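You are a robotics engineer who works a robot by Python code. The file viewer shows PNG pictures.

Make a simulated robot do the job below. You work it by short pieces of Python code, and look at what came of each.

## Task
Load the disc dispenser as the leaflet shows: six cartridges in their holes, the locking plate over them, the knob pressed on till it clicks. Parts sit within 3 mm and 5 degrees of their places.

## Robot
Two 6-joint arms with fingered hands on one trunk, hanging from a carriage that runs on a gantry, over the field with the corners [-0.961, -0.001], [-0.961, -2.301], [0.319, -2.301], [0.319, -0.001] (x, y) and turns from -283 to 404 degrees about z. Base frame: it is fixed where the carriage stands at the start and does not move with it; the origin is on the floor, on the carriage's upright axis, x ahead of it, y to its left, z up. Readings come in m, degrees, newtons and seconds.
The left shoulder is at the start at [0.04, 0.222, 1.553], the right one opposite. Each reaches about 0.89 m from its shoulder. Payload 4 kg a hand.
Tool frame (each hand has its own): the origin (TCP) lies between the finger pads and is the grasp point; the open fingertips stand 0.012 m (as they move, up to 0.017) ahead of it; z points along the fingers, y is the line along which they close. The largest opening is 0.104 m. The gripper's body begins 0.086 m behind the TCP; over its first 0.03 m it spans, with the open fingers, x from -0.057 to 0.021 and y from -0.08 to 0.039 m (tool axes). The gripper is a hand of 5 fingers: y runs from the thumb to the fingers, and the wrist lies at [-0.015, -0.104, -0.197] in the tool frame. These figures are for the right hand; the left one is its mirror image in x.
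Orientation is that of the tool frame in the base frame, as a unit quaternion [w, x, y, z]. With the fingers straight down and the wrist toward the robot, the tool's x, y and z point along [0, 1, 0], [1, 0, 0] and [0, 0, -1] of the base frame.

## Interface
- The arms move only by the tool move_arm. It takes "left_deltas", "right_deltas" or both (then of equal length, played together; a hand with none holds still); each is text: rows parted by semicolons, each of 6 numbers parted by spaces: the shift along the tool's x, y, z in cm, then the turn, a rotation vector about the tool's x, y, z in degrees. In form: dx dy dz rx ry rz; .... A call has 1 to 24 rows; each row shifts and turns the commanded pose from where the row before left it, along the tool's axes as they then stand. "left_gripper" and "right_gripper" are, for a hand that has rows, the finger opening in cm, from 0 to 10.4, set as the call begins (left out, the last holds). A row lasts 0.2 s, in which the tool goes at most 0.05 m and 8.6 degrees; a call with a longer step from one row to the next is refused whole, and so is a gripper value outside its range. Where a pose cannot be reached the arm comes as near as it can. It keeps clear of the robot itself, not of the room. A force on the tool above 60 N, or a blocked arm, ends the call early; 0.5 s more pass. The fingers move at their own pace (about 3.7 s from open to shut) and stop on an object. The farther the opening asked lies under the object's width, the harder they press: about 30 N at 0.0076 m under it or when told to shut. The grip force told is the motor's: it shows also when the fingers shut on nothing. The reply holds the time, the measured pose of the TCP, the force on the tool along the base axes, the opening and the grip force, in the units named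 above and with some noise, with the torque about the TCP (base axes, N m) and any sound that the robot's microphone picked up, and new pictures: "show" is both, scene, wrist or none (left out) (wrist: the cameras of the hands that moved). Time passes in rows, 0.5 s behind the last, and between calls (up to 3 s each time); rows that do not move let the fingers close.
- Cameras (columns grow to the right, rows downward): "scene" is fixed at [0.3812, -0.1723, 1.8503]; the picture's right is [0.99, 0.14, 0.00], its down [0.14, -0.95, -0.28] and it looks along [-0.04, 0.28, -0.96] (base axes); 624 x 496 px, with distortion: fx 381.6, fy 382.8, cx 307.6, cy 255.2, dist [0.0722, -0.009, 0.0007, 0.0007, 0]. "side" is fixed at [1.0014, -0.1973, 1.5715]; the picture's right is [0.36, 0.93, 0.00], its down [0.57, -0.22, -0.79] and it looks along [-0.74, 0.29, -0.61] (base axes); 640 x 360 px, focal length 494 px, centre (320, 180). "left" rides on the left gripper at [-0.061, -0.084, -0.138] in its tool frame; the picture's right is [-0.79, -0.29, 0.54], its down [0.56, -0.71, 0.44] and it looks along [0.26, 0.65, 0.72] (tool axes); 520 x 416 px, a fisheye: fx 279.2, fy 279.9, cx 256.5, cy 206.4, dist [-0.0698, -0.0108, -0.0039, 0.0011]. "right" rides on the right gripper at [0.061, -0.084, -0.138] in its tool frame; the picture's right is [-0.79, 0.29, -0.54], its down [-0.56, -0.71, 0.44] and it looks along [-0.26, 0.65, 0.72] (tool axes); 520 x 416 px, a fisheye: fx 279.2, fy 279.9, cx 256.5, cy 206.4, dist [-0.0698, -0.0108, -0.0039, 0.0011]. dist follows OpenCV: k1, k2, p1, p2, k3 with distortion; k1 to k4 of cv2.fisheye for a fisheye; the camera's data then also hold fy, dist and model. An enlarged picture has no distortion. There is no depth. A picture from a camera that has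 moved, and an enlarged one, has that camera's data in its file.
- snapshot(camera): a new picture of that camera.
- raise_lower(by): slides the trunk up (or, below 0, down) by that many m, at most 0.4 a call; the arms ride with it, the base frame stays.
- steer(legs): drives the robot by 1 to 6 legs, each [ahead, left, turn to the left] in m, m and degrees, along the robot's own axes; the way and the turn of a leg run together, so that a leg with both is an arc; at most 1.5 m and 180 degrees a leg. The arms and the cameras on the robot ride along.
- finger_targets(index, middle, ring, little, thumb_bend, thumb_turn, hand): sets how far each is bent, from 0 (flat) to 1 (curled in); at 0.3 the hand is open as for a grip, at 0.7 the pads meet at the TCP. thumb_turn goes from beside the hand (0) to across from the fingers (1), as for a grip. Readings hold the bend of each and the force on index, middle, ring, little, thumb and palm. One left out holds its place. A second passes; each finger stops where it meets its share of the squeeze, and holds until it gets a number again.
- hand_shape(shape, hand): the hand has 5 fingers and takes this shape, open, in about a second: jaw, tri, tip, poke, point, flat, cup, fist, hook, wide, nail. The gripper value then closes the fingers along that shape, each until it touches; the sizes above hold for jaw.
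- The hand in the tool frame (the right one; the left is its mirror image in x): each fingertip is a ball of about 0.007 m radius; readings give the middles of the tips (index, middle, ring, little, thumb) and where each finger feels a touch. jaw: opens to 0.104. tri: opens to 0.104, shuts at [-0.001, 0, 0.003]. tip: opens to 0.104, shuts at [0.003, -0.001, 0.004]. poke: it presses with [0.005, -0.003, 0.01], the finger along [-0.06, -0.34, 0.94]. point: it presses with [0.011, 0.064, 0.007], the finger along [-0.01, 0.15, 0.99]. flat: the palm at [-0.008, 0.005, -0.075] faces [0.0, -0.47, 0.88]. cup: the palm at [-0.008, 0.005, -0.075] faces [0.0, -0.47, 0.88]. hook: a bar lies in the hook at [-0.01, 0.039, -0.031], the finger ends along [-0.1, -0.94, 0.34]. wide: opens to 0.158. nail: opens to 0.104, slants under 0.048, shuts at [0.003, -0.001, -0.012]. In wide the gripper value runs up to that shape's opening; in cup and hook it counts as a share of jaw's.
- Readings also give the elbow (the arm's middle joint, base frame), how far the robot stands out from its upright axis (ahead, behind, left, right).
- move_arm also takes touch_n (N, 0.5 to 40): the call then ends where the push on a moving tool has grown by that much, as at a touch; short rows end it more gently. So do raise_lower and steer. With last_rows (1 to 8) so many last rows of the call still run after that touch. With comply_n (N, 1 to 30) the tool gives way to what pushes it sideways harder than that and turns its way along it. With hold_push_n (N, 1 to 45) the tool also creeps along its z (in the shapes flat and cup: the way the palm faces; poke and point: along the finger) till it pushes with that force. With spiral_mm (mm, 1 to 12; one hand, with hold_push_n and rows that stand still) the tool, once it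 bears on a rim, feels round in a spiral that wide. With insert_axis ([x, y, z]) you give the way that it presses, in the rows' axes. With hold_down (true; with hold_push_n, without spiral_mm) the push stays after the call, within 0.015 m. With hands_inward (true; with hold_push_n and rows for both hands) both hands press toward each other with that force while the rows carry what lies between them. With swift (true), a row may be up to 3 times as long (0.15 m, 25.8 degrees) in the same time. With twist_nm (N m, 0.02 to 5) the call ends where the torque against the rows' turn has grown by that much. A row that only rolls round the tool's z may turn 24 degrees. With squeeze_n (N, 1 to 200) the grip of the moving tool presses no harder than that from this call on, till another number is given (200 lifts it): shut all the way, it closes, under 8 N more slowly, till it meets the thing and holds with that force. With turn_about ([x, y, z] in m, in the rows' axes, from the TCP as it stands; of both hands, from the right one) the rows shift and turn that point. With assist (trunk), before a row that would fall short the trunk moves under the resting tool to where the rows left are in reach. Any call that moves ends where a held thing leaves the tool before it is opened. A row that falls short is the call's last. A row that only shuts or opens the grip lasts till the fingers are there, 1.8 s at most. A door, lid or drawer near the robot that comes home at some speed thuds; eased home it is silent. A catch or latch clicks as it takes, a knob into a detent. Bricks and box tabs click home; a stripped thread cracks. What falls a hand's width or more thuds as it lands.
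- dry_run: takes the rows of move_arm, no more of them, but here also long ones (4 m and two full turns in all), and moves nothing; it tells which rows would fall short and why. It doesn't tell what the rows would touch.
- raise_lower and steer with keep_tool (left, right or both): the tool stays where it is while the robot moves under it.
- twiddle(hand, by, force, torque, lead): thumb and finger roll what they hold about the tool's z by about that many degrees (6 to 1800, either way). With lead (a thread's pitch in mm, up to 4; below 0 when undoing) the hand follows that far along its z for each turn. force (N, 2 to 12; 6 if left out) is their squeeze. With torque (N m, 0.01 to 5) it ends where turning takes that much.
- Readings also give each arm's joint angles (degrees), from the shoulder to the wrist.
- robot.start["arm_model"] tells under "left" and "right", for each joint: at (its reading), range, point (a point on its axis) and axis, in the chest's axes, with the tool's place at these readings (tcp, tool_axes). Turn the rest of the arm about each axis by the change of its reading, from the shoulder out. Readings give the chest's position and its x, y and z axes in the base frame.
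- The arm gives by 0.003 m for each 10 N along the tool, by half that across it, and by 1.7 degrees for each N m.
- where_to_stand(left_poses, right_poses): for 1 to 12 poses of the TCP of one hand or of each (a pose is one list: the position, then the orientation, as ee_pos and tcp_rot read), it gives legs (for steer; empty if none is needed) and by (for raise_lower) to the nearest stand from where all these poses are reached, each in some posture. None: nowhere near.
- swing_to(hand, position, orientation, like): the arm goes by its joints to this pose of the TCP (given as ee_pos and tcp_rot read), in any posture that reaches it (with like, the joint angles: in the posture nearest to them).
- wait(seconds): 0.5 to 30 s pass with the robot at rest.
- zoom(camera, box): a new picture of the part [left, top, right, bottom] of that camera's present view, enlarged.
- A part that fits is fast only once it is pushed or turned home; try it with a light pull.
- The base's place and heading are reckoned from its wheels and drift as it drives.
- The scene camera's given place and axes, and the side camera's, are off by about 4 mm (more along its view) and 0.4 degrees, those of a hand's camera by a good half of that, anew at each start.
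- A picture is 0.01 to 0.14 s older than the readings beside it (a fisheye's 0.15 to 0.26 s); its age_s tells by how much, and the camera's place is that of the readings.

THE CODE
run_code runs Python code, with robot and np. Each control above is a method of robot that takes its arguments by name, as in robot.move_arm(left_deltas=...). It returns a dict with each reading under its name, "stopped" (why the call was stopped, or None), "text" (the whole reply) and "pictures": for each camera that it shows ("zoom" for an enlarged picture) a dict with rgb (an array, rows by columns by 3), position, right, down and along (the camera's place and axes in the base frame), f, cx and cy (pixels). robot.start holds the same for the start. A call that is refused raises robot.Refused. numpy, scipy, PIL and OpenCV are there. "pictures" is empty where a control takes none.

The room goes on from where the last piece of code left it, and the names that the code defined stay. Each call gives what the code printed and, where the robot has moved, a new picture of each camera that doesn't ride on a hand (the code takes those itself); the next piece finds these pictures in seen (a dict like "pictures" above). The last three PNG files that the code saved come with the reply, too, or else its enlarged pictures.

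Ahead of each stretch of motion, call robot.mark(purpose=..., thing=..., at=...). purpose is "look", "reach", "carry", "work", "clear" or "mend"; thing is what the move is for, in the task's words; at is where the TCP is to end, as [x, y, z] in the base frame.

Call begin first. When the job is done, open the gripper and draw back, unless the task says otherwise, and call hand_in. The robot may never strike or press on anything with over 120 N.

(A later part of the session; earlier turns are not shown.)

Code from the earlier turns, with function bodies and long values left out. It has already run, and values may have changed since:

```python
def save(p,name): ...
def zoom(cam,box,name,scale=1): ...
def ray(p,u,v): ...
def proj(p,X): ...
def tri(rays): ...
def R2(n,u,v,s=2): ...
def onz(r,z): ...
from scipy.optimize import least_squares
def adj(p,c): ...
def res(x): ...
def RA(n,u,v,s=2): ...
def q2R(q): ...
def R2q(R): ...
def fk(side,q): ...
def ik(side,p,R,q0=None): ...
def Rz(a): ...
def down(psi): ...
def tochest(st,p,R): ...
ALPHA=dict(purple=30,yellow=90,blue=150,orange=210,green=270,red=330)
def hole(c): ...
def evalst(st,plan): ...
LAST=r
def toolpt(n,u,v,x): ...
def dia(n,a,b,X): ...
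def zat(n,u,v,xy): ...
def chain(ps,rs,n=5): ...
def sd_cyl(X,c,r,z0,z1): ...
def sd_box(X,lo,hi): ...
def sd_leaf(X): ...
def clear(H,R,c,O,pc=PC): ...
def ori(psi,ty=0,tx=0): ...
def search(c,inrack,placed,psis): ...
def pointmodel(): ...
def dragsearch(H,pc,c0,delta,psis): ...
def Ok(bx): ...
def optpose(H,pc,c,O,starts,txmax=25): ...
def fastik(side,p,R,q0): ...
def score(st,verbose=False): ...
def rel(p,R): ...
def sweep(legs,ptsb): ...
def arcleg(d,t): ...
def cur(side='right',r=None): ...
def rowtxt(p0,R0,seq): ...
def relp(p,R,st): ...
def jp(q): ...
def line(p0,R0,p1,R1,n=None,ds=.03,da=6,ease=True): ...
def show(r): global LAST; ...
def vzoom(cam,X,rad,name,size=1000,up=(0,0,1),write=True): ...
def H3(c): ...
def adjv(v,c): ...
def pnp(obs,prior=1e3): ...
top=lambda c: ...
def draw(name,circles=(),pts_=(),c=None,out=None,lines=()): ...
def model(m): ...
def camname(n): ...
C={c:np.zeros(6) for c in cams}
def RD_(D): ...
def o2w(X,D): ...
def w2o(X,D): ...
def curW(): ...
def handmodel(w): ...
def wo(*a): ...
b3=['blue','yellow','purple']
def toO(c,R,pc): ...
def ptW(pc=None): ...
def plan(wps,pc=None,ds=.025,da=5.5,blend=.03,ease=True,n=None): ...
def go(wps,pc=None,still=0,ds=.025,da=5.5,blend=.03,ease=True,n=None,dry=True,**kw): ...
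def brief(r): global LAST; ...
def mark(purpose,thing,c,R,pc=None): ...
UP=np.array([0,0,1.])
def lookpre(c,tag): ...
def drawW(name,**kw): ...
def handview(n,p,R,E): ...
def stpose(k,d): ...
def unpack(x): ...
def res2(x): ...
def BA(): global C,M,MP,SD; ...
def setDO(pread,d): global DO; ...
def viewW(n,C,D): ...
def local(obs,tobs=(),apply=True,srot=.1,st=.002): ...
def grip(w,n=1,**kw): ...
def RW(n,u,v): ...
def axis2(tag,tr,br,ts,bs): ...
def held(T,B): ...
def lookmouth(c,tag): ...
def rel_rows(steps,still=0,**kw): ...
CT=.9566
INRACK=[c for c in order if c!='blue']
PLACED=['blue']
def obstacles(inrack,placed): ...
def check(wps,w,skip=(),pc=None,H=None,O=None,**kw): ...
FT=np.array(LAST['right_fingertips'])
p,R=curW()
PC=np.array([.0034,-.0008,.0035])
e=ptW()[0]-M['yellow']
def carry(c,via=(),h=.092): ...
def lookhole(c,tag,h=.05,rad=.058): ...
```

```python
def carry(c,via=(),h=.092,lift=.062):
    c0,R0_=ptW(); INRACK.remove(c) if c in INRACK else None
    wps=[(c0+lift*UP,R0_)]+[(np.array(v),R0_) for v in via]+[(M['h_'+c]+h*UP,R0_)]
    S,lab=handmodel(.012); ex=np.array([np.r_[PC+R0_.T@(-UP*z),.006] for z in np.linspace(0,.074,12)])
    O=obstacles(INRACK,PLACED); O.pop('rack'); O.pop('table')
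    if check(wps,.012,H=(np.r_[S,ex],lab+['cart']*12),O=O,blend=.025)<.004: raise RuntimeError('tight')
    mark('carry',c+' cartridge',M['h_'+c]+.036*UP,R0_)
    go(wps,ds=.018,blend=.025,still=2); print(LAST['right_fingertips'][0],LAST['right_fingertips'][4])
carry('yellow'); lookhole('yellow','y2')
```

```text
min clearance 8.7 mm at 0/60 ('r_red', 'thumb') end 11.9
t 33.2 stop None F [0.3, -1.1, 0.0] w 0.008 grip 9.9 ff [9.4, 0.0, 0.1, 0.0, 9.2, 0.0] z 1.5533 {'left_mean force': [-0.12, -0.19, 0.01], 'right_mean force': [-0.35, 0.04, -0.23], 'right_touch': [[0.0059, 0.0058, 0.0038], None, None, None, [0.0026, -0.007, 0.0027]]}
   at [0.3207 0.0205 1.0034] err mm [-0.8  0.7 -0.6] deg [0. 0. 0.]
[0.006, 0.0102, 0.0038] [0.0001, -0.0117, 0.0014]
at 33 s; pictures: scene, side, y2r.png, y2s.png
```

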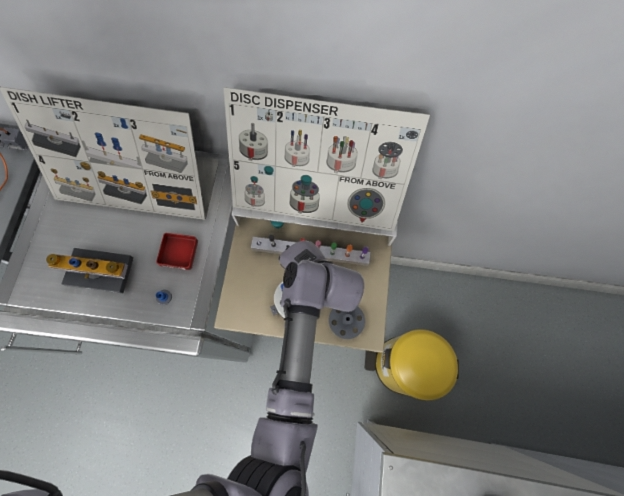

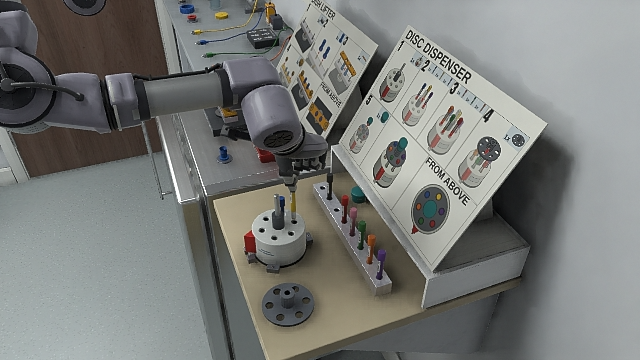

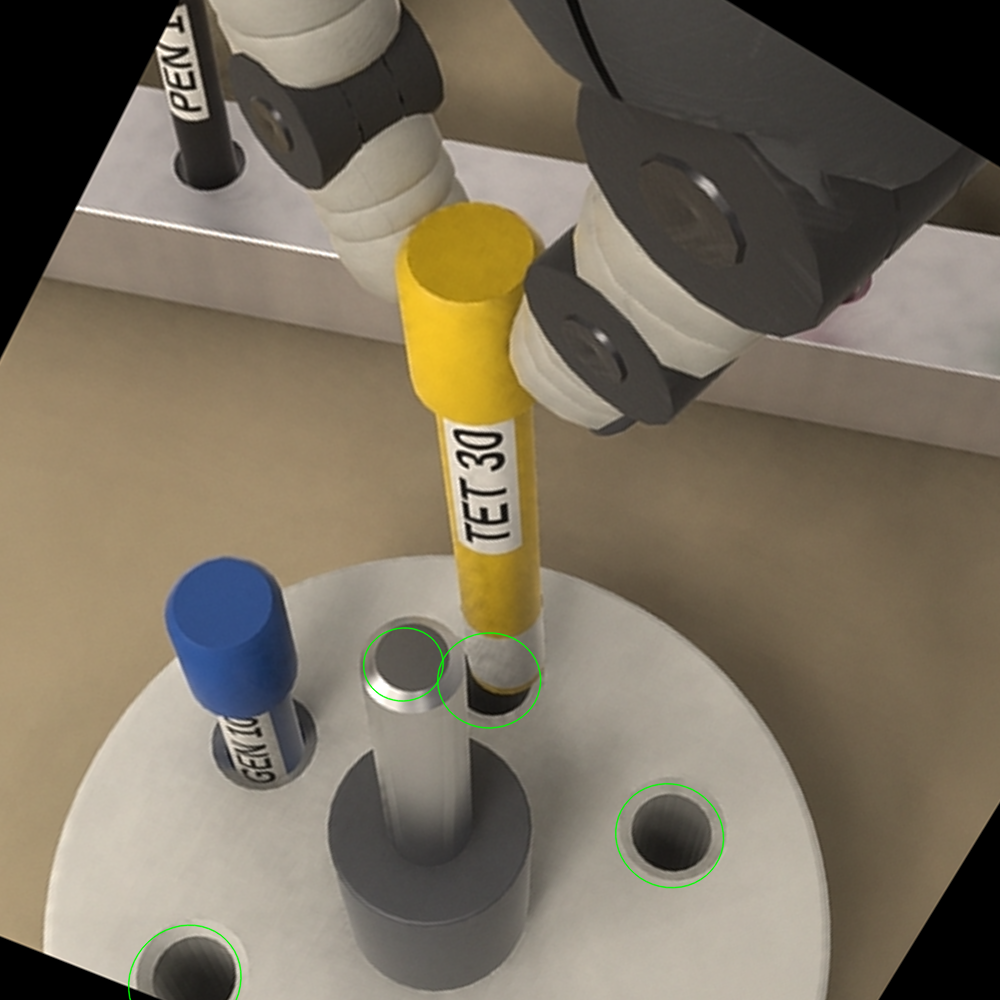

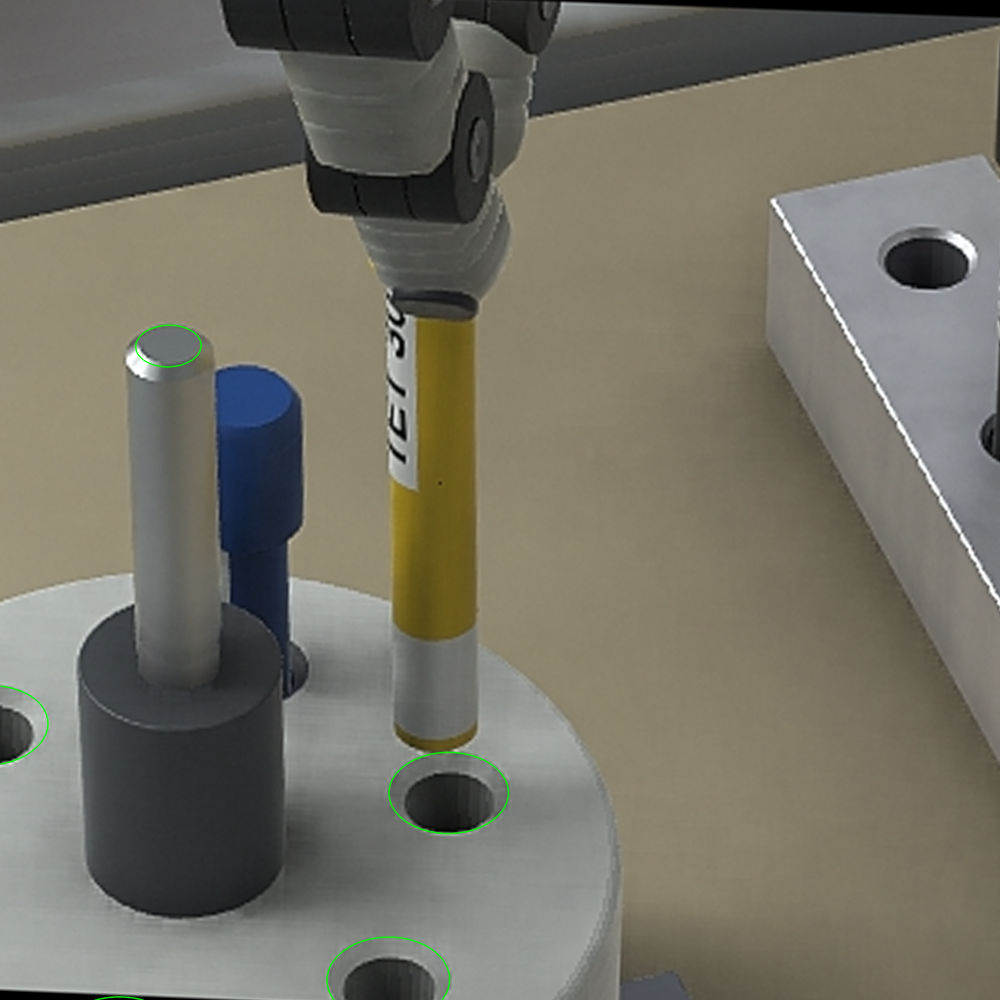

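```python
def fitaxis(tops=(),bots=(),lines=(),L=.0872):
    c,R=ptW()
    def f(x):
        T,B=x[:3],x[3:]; out=[]
        for n,u,v in tops: out+=list((proj(viewW(n,C,DO),T)[0]-[u,v])/2)
        for n,u,v in bots: out+=list((proj(viewW(n,C,DO),B)[0]-[u,v])/[1.5,3])
        for n,u,v in lines:
            a,b=proj(viewW(n,C,DO),np.array([T,B])); d=(b-a)/np.linalg.norm(b-a); q=np.array([u,v])-a; out.append((d[0]*q[1]-d[1]*q[0])/1.5)
        out.append((np.linalg.norm(T-B)-L)/.0004); out+=list((T+(B-T)*.009/L-c)/[.002,.002,.002])
        return np.array(out)
    s=least_squares(f,np.r_[c+.008*UP,c-.08*UP],x_scale=1e-3); T,B=s.x[:3],s.x[3:]
    print('tilt',np.degrees((T-B)[:2]/L),'top-pinch',(T-c)*1000,'res',np.round(s.fun,1)); return T,B
local([('y2r',411,657,'spindle'),('y2r',672,831,'h_purple'),('y2r',189,975,'h_orange'),('y2r',209,163,'black_h')])
T,B=fitaxis([('y2r',470,252)],[('y2r',506,659),('y2s',436,725)],[('y2s',431,340)]); print((B-M['h_yellow'])*1000)
tipT,topT,Rv=held(T,B)
go([(M['h_yellow']+.007*UP,Rv),(M['h_yellow']+.002*UP,Rv)],pc=tipT,ds=.005,da=1.5,still=2)
lookmouth('yellow','y3')
```

```text
local shift mm [-0.3832 -0.8945  0.2152] deg [ 0.0506 -0.0807 -0.0514] res [-0.7  0.3  0.4 -0.5  0.1  0.3  0.7 -0.2]
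offset now [-3.5696 -2.1507 -1.4021] [0.0688 0.0966 0.393 ]
tilt [-2.403   0.2931] top-pinch [-0.0576 -1.7063  8.2528] res [ 0.2 -0.6 -0.3 -1.2 -0.   1.4 -0.6 -0.7  0.2 -0.9 -0.4]
[ 2.3848 -2.3177 13.0511]
t 34.5 stop None F [-0.7, -0.7, -1.0] w 0.008 grip 9.3 ff [9.5, 0.0, 0.1, 0.1, 9.4, 0.1] z 1.5533 {'left_mean force': [-0.15, 0.12, 0.07], 'right_mean force': [0.12, -0.2, -0.49], 'right_touch': [[0.0052, 0.0049, 0.0045], None, None, None, [0.003, -0.0068, 0.0035]]}
   at [0.3204 0.0198 0.9138] err mm [-1.2  0.1 -0.2] deg [-0.25 -0.    0.01]
at 35 s; pictures: scene, side, y3r.png, y3s.png
```

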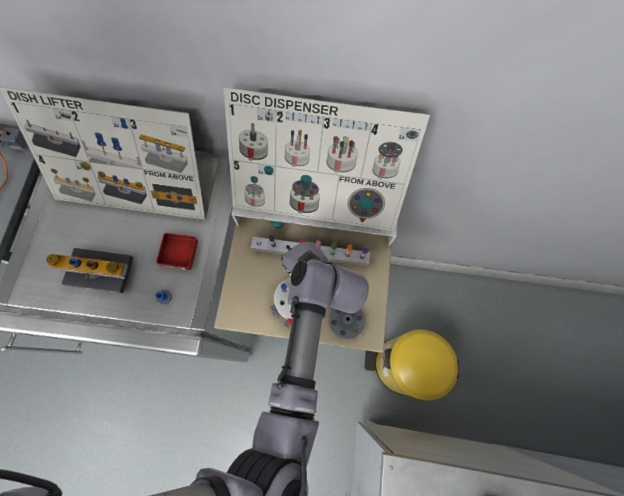

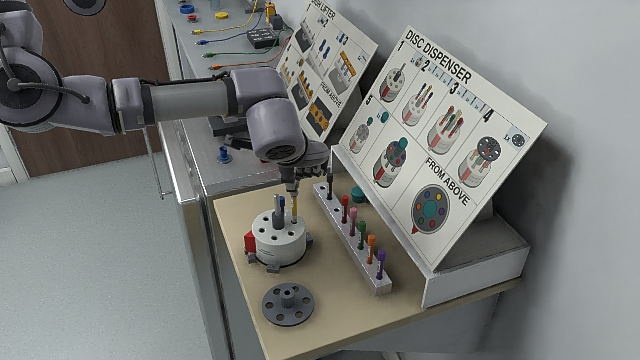

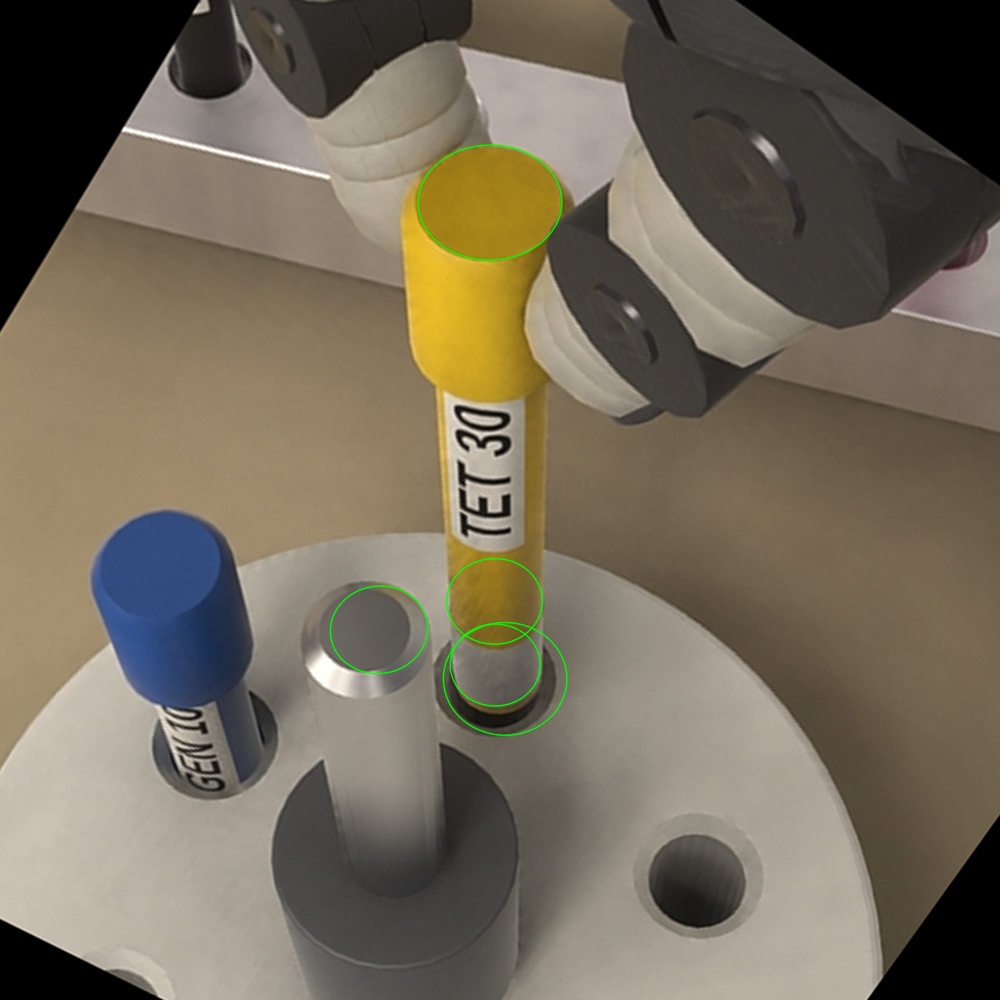

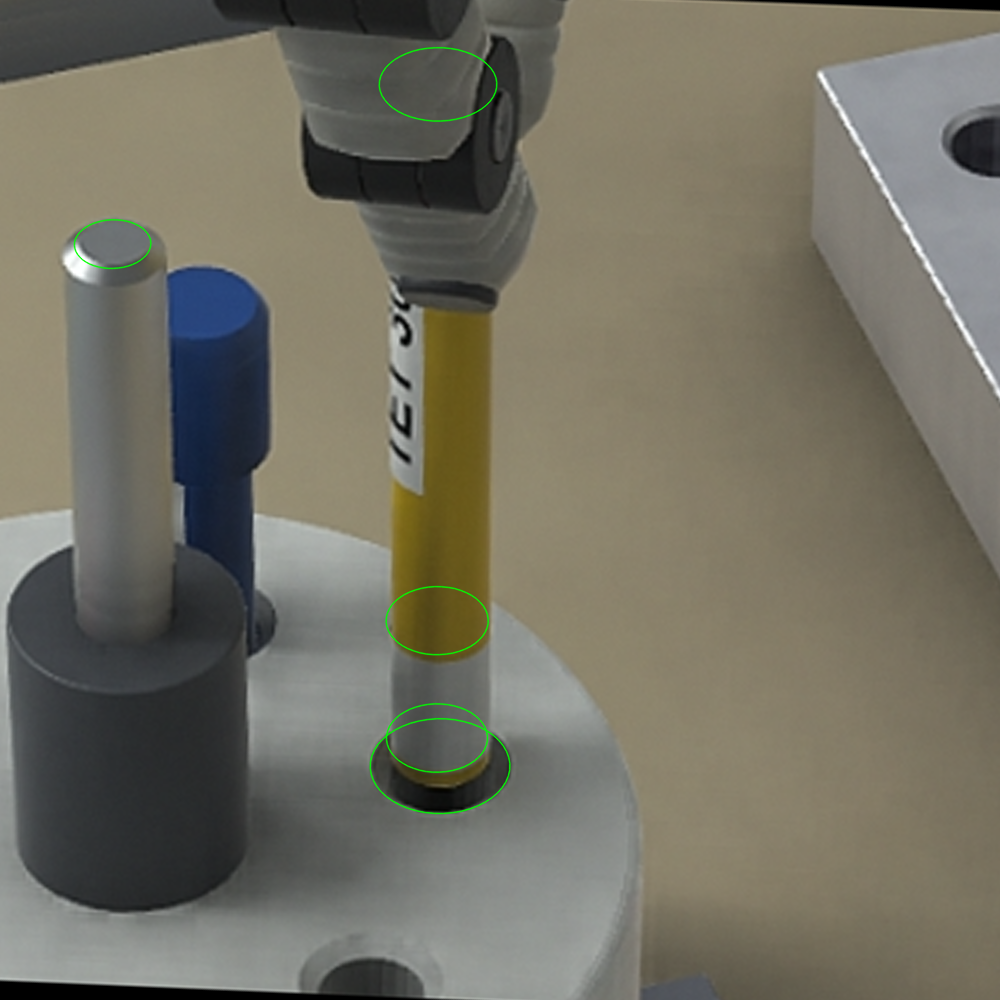

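```python
def insert(c,dx=0,dy=0):
    r=rel_rows([[dx,dy,-.0015],[0,0,-.003]]+[[0,0,-.005]]*7+[[0,0,-.003]]+[[0,0,-.0015]]*6,touch_n=3)
    d=(ptW(tipT)[0]-M['h_'+c])*1000; print('tip',d)
    return r['stopped'] is not None and d[2]<-40.5
def release_and_reach(c,nxt,Rn,via,w=2.3,h=.008):
    c0,R0_=ptW(); mark('clear',c+' cartridge',c0+.04*UP,R0_)
    grip(w,1); PLACED.append(c) if c not in PLACED else None
    c0,R0_=ptW()
    wps=[(c0+np.array(v),R0_) for v in via]+[(M[nxt]+.04*UP,Rn),(M[nxt]-h*UP,Rn)]
    if check(wps,w/100,skip=[c,nxt],blend=.022)<.0015: raise RuntimeError('tight')
    mark('reach',nxt+' cartridge',*wps[-1])
    go(wps,blend=.022,ds=.02,still=2)
if insert('yellow'):
    release_and_reach('yellow','purple',ori(90,0,0),[[0,0,.04],[.015,.03,.045]])
    lookpre('purple','p0')
```

```text
t 38.0 stop stopped in row 15 (right hand): the force on the tool changed by as much as was asked; the commanded pose now lies on the row's line, as far along as the tool got F [0.6, -1.1, 0.4] w 0.0085 grip 9.7 ff [9.4, 0.0, 0.0, 0.0, 9.4, 0.1] z 1.5533 {'right_touch': [[0.0057, 0.0048, 0.0033], None, None, None, [0.003, -0.0084, 0.0019]], 'stopped in row 15 (right hand)': "the force on the tool changed by as much as was asked; the commanded pose now lies on the row's line, as far along as the tool got"}
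tip [ -0.48     0.4155 -43.9588]
t 39.5 stop None F [0.0, -0.6, 0.0] w 0.0237 grip 0.1 ff [0.0, 0.0, 0.0, 0.0, 0.1, 0.0] z 1.5533 {'left_mean force': [-0.21, 0.15, -0.27], 'right_mean force': [0.1, -0.14, 0.44]}
   tips [0.007, 0.0181, 0.0042] [0.0003, -0.0192, 0.0034]
min clearance 11.3 mm at 0/60 ('collar', 'thumb') end 21.7
t 43.1 stop None F [0.2, 0.4, 0.1] w 0.0238 grip 0.2 ff [0.0, 0.1, 0.0, 0.1, 0.0, 0.1] z 1.5533 {'left_mean force': [-0.34, 0.11, -0.01], 'right_mean force': [0.25, 0.15, -0.65]}
   at [0.4832 0.1254 0.9346] err mm [ 1.7 -1.6  0.2] deg [0.18 0.1  0.05]
at 43 s; pictures: scene, side, p0r.png, p0s.png
```

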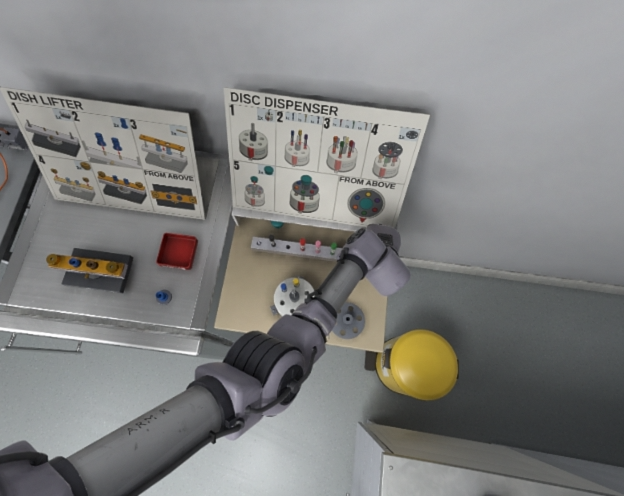

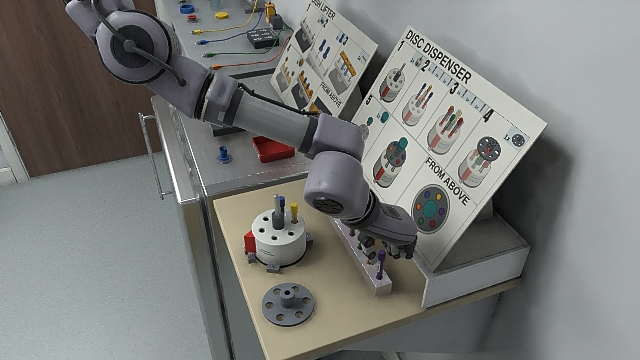

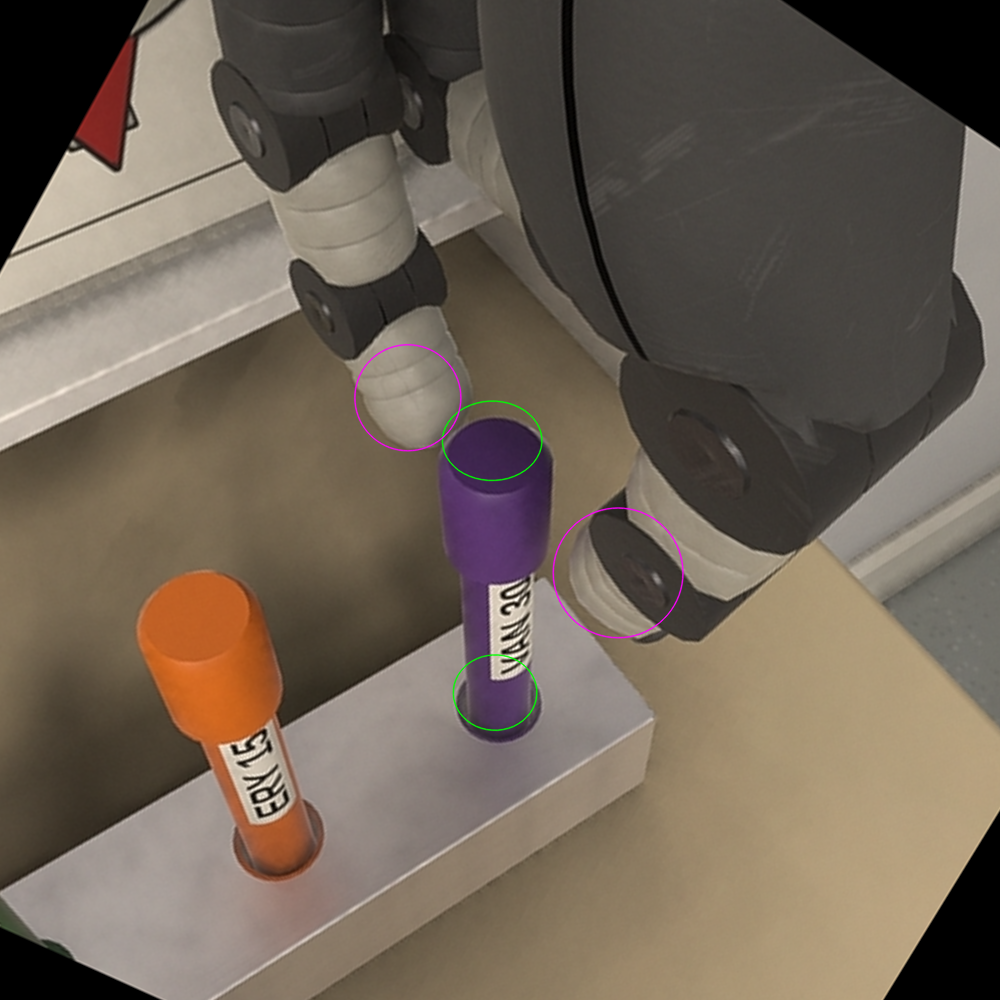

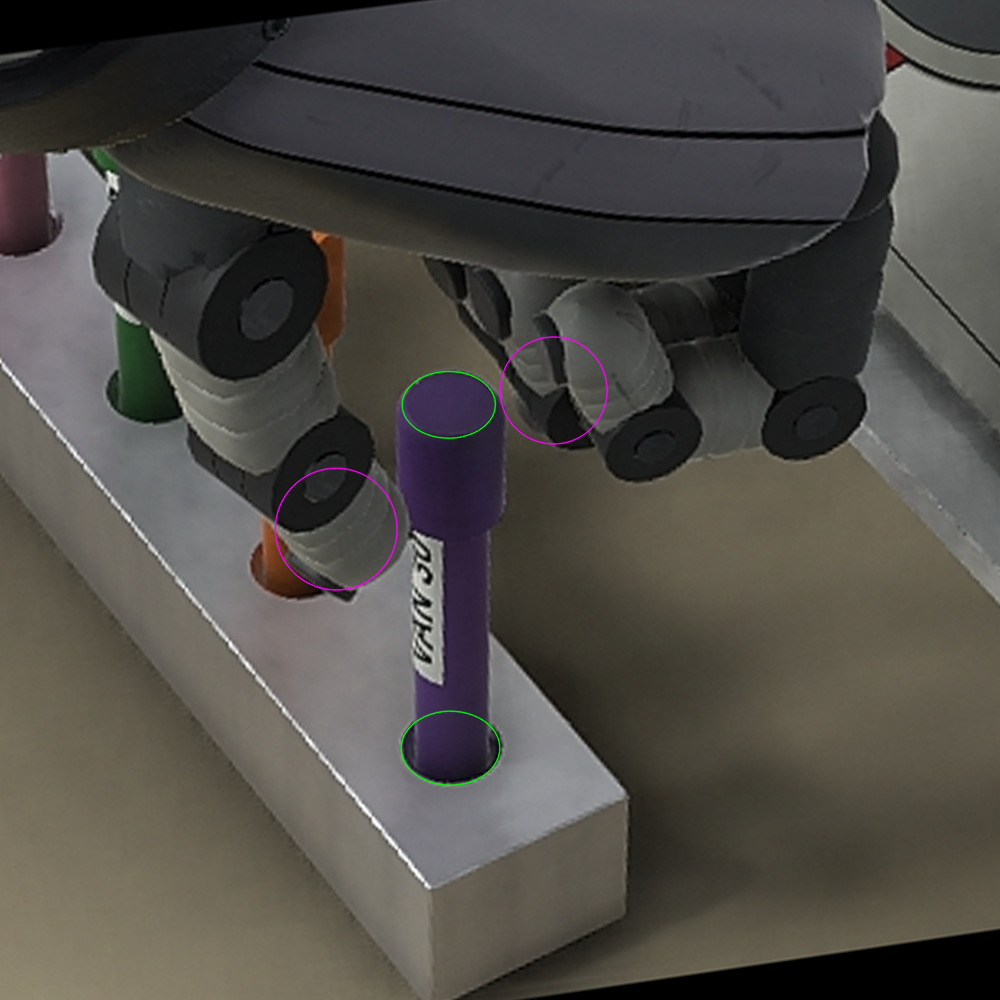

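```python
FT=np.array(LAST['right_fingertips'])
local([('p0r',496,455,'purple'),('p0r',498,705,'purple_h'),('p0r',197,616,'orange'),('p0r',279,840,'orange_h'),('p0r',654,717,'rack_fr')],[('p0s',350,529,FT[4])],srot=.15)
e=ptW()[0]-M['purple']; print(e*1000,ptW()[1].T@e*1000)
```

```text
local shift mm [0.6676 1.9457 0.4973] deg [ 0.1093 -0.0491 -0.0579] res [ 0.3  0.5  0.3  0.3 -0.6  0.2 -1.1 -0.8  0.8 -0.8  0.5 -1.2]
offset now [-3.7239  1.0093 -1.0593] [0.1779 0.047  0.3352]
[ 2.3572  0.3646 -7.3191] [-2.3633  0.3276  7.3189]
at 43 s; pictures: none, as the robot has not moved
```

```python
def centre_close(c,h=.008,gain=.8):
    c0,R0_=ptW(); t=M[c]-h*UP
    if np.linalg.norm((t-c0)[:2])>.0009:
        go([(c0+gain*(t-c0),R0_)],n=1,still=1,right_gripper=2.0)
    e=ptW()[0]-M[c]; print('left over',e*1000,ptW()[1].T@e*1000)
    if np.linalg.norm(e[:2])>.0015: raise RuntimeError('off centre')
    r=grip(0,2,squeeze_n=10)
    if not(.006<r['right_width']<.014): raise RuntimeError('grip')
centre_close('purple')
carry('purple',via=[[.455,.08,1.0]]); lookhole('purple','p2')
```

```text
t 44.0 stop None F [0.3, -0.5, 0.7] w 0.0169 grip 0.0 ff [0.0, 0.1, 0.0, 0.1, 0.0, 0.0] z 1.5533 {}
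   at [0.4811 0.1273 0.9351] err mm [-0.9  0.3  0.5] deg [0. 0. 0.]
left over [-0.4428  0.3482 -7.3168] [0.4367 0.3108 7.3188]
t 45.5 stop None F [-0.3, -0.6, 0.1] w 0.0081 grip 10.2 ff [9.9, 0.0, 0.0, 0.1, 9.6, 0.1] z 1.5533 {'left_mean force': [0.02, 0.03, 0.21], 'right_mean force': [0.08, 0.18, 0.15], 'right_touch': [[0.0049, 0.0058, 0.0043], None, None, None, [0.0012, -0.0072, 0.0025]]}
   tips [0.0056, 0.0102, 0.0044] [-0.001, -0.0118, 0.0031]
min clearance 11.4 mm at 51/60 ('body', 'cart') end 11.9
t 48.8 stop None F [0.4, 0.3, -0.4] w 0.0087 grip 10.2 ff [10.2, 0.0, 0.1, 0.1, 10.1, 0.1] z 1.5533 {'left_mean force': [0.58, -0.03, 0.2], 'right_mean force': [0.35, 0.17, 0.03], 'right_touch': [[0.0056, 0.0059, 0.0041], None, None, None, [0.0007, -0.0066, 0.0034]]}
   at [0.3489 0.0039 1.0032] err mm [-1.3  0.7 -0.8] deg [ 0.   -0.11 -0.12]
[0.0056, 0.0102, 0.0044] [-0.0004, -0.0121, 0.0029]
at 49 s; pictures: scene, side, p2r.png, p2s.png
```

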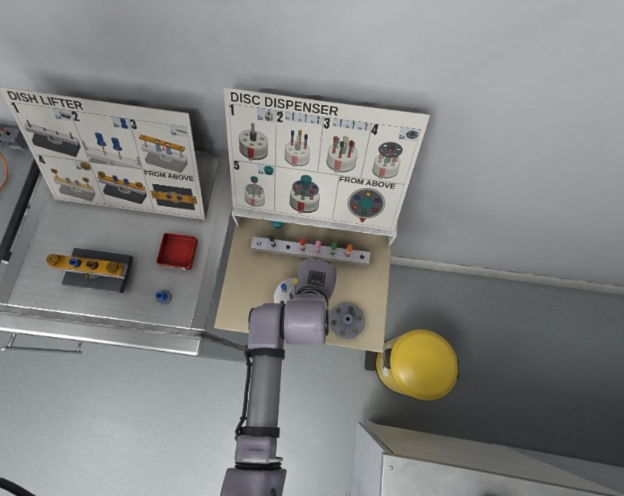

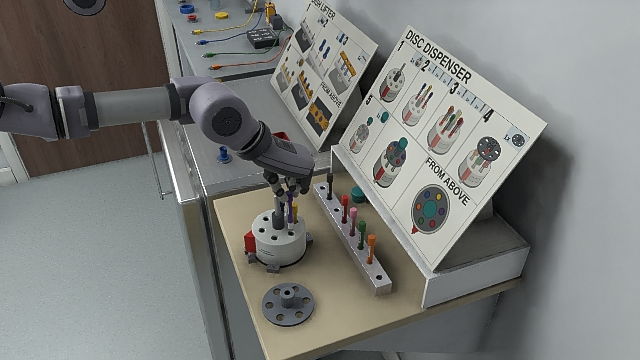

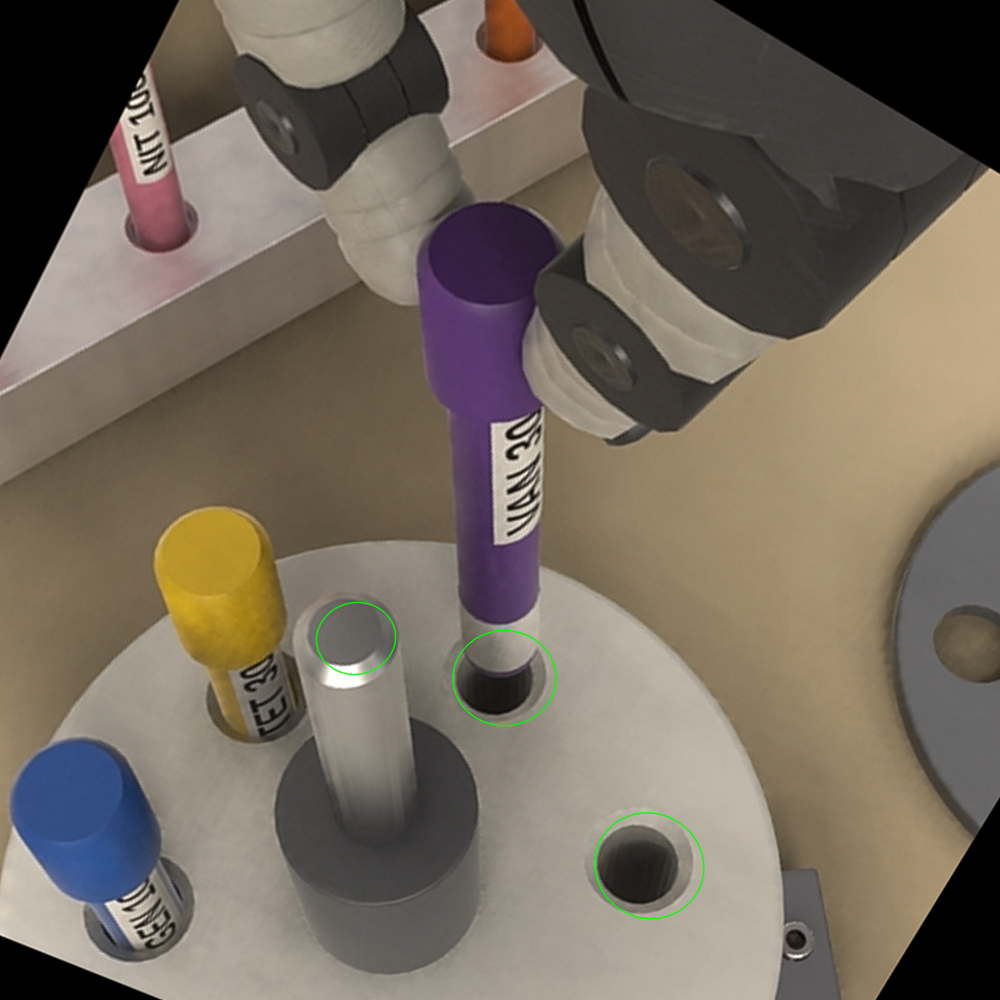

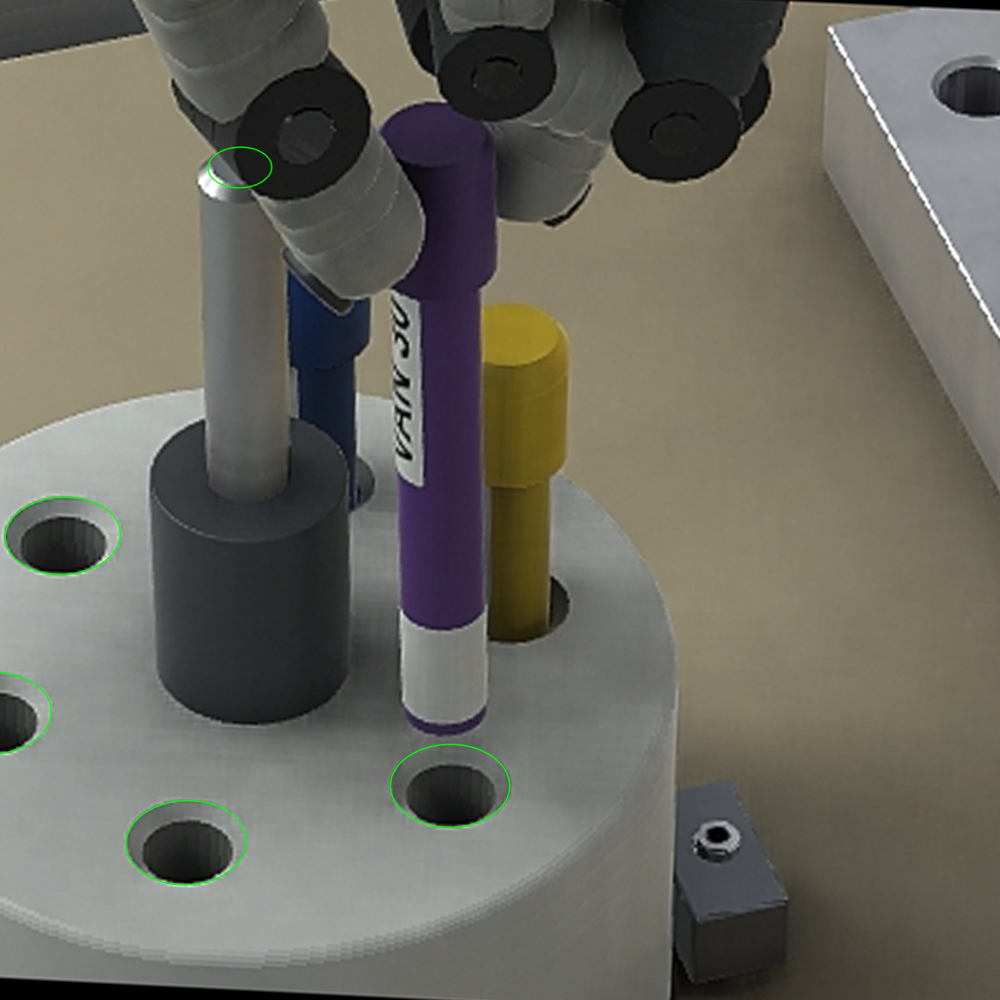

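```python
local([('p2r',344,632,'spindle'),('p2r',639,860,'h_red'),('p2r',495,673,'h_purple'),('p2r',139,907,'h_blue'),('p2r',162,225,'pink_h'),('p2r',510,41,'orange_h')])
T,B=fitaxis([('p2r',492,253),('p2s',434,134)],[('p2r',500,644),('p2s',445,708)],[('p2s',442,550)],L=.0877); print((B-M['h_purple'])*1000)
def tomouth(c,tag):
    global tipT,topT,Rv
    tipT,topT,Rv=held(T,B)
    go([(M['h_'+c]+.007*UP,Rv),(M['h_'+c]+.002*UP,Rv)],pc=tipT,ds=.005,da=1.5,still=2)
    lookmouth(c,tag)
tomouth('purple','p3')
```

```text
local shift mm [ 0.413  -1.6689  1.0321] deg [ 0.0366 -0.0916 -0.0772] res [-0.1  0.1 -0.4  0.1 -0.2  0.7  0.2 -0.2  0.6  0.4  0.3 -1.3]
offset now [-2.536  -1.6634 -0.2976] [ 0.2143 -0.0448  0.2581]
tilt [-0.9258 -0.6546] top-pinch [-0.2613 -0.7506  8.181 ] res [-1.6 -2.  -2.1  1.8 -0.8 -1.9 -0.2  1.1 -1.  -0.1 -0.1 -0.3 -0.4]
[ 0.2673 -0.7218 12.8028]
t 50.0 stop None F [-0.7, -0.1, 0.7] w 0.0087 grip 10.5 ff [10.2, 0.1, 0.0, 0.1, 10.2, 0.0] z 1.5533 {'left_mean force': [-0.18, -0.18, 0.1], 'right_mean force': [0.07, -0.2, -0.3], 'right_touch': [[0.0057, 0.0063, 0.004], None, None, None, [0.0005, -0.0071, 0.0034]]}
   at [0.3517 0.0039 0.9145] err mm [1.5 0.7 0.6] deg [-0.15 -0.12  0.  ]
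at 50 s; pictures: scene, side, p3r.png, p3s.png
```

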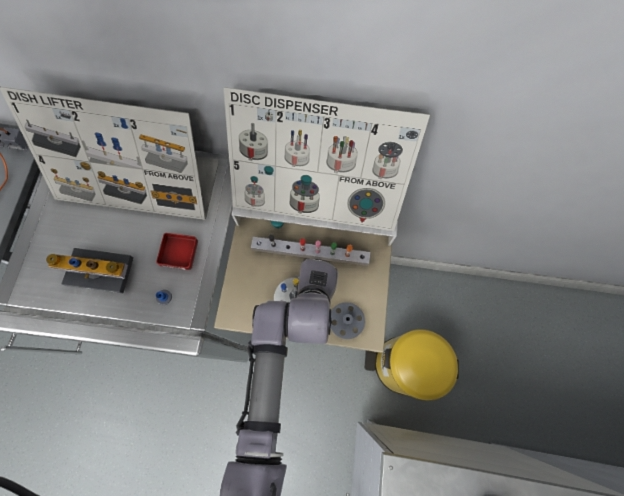

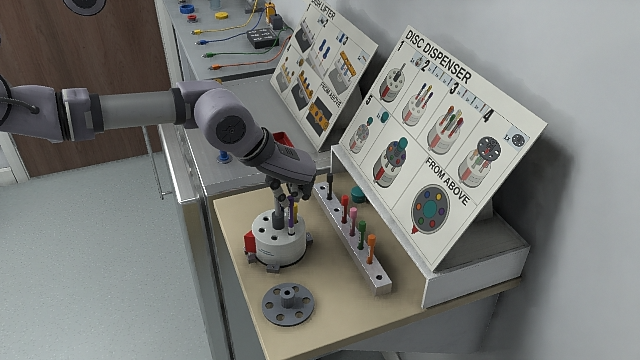

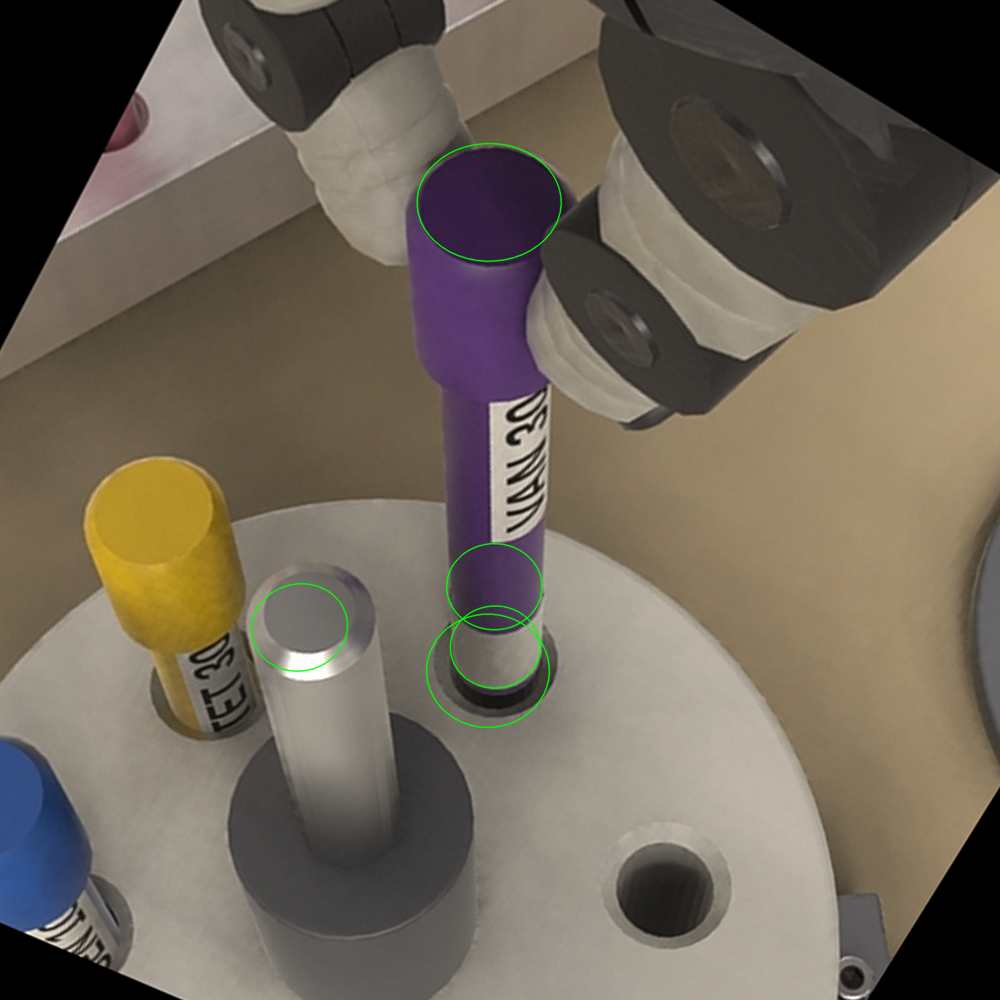

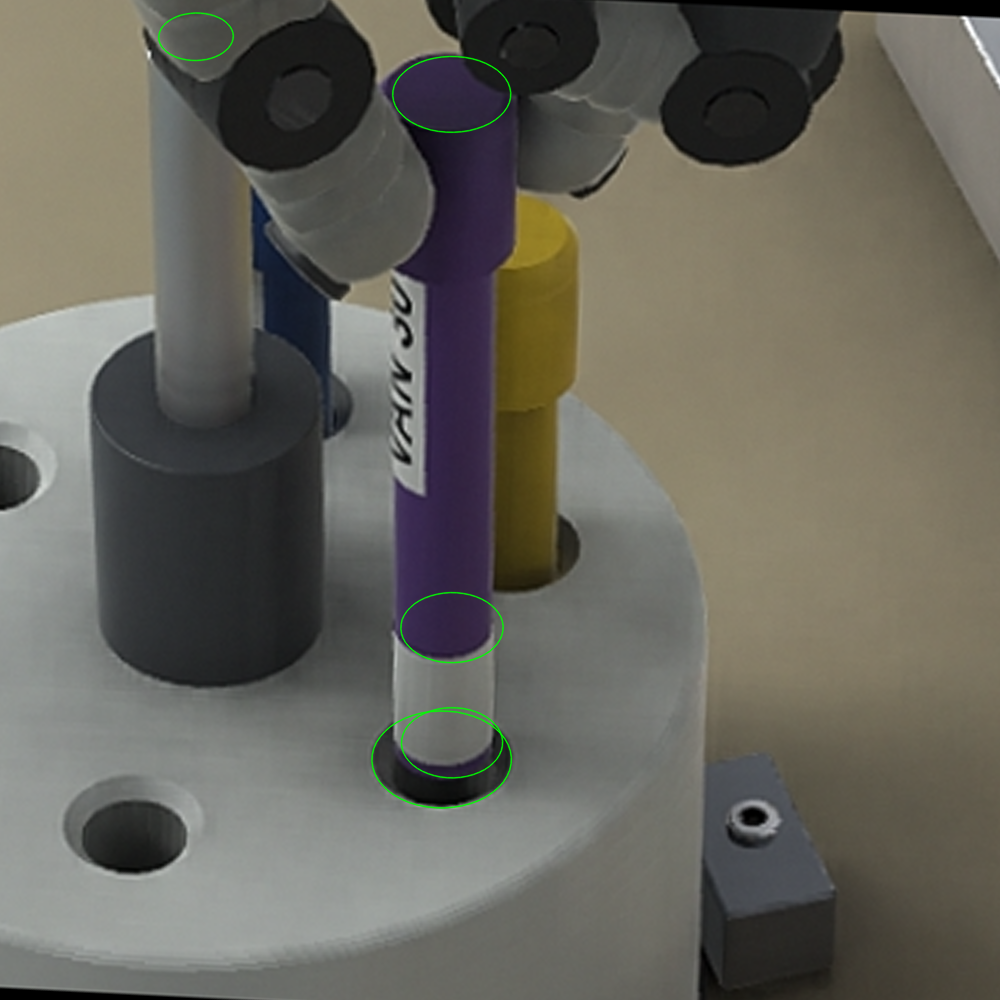

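```python
print(insert('purple'))
def best(c,inrack,placed,psis,w=.020,h=.007):
    O1=obstacles([k for k in inrack if k!=c],placed); H1=handmodel(w); H2=handmodel(.023); out=[]
    for psi in psis:
        bb=[]
        for ty in range(-40,41,10):
            for tx in (-30,-20,-10,0,10,20,30):
                R=ori(psi,ty,tx)
                d1=clear(H2,R,M[c]-h*UP,O1); d2=clear(H1,R,np.r_[hole(c),CT-h],O1); d=min(d1,d2)
                bb.append((round(float(min(d[0],.008))*1000-.02*abs(ty)-.04*abs(tx),1),round(float(d1[0])*1000,1),round(float(d2[0])*1000,1),psi,ty,tx,d[1],d[2]))
        out.append(max(bb))
    print(c,'after',placed[3:]); [print('   ',o) for o in sorted(out)[::-1][:3]]
best('red',wo(*b3),b3,range(20,61,5))
best('green',wo(*b3,'red'),b3+['red'],list(range(-20,11,5))+list(range(50,151,10)))
best('orange',wo(*b3,'red','green'),b3+['red','green'],range(110,136,5))
best('orange',wo(*b3),b3,range(115,151,5))
best('green',wo(*b3,'orange'),b3+['orange'],range(20,51,5))
best('red',wo(*b3,'orange','green'),b3+['orange','green'],range(45,71,5))
```

```text
t 53.5 stop stopped in row 15 (right hand): the force on the tool changed by as much as was asked; the commanded pose now lies on the row's line, as far along as the tool got F [-0.5, -0.4, 1.0] w 0.0086 grip 9.6 ff [10.1, 0.0, 0.1, 0.0, 10.1, 0.0] z 1.5533 {'right_touch': [[0.005, 0.0061, 0.0039], None, None, None, [0.0024, -0.0071, 0.0037]], 'stopped in row 15 (right hand)': "the force on the tool changed by as much as was asked; the commanded pose now lies on the row's line, as far along as the tool got"}
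tip [  1.7432   0.1047 -43.4371]
True
red after []
    (8.0, 11.9, 9.1, 35, 0, 0, 'p_purple', 'index')
    (8.0, 9.7, 11.1, 30, 0, 0, 'r_pink', 'index')
    (7.8, 12.0, 8.6, 40, 10, 0, 'p_purple', 'index')
green after ['red']
    (6.8, 11.6, 9.5, 130, -20, -20, 'spindle', 'middle')
    (6.8, 10.5, 7.8, 120, -30, -10, 'collar', 'index')
    (6.8, 9.1, 10.2, 140, -20, -20, 'r_pink', 'index')
orange after ['red', 'green']
    (5.8, 16.0, 7.8, 115, -40, 30, 'p_blue', 'index')
    (5.0, 13.0, 7.0, 120, -40, 30, 'p_green', 'thumb')
    (4.8, 22.3, 6.2, 110, -30, -20, 'p_blue', 'index')
orange after []
    (7.6, 9.6, 9.3, 125, -20, 0, 'spindle', 'ring')
    (7.4, 11.9, 7.8, 120, -20, 0, 'p_blue', 'index')
    (7.2, 9.3, 8.2, 130, -20, -10, 'spindle', 'ring')
green after ['orange']
    (8.0, 10.8, 8.6, 35, 0, 0, 'collar', 'index')
    (8.0, 8.8, 9.8, 30, 0, 0, 'r_pink', 'thumb')
    (7.8, 8.4, 11.2, 25, 10, 0, 'r_pink', 'thumb')
red after ['orange', 'green']
    (4.9, 9.0, 5.9, 55, 30, -10, 'p_green', 'thumb')
    (4.2, 8.2, 5.4, 60, 20, -20, 'p_purple', 'index')
    (3.9, 5.7, 4.9, 45, 10, 20, 'p_green', 'thumb')
at 53 s; pictures: scene, side
```

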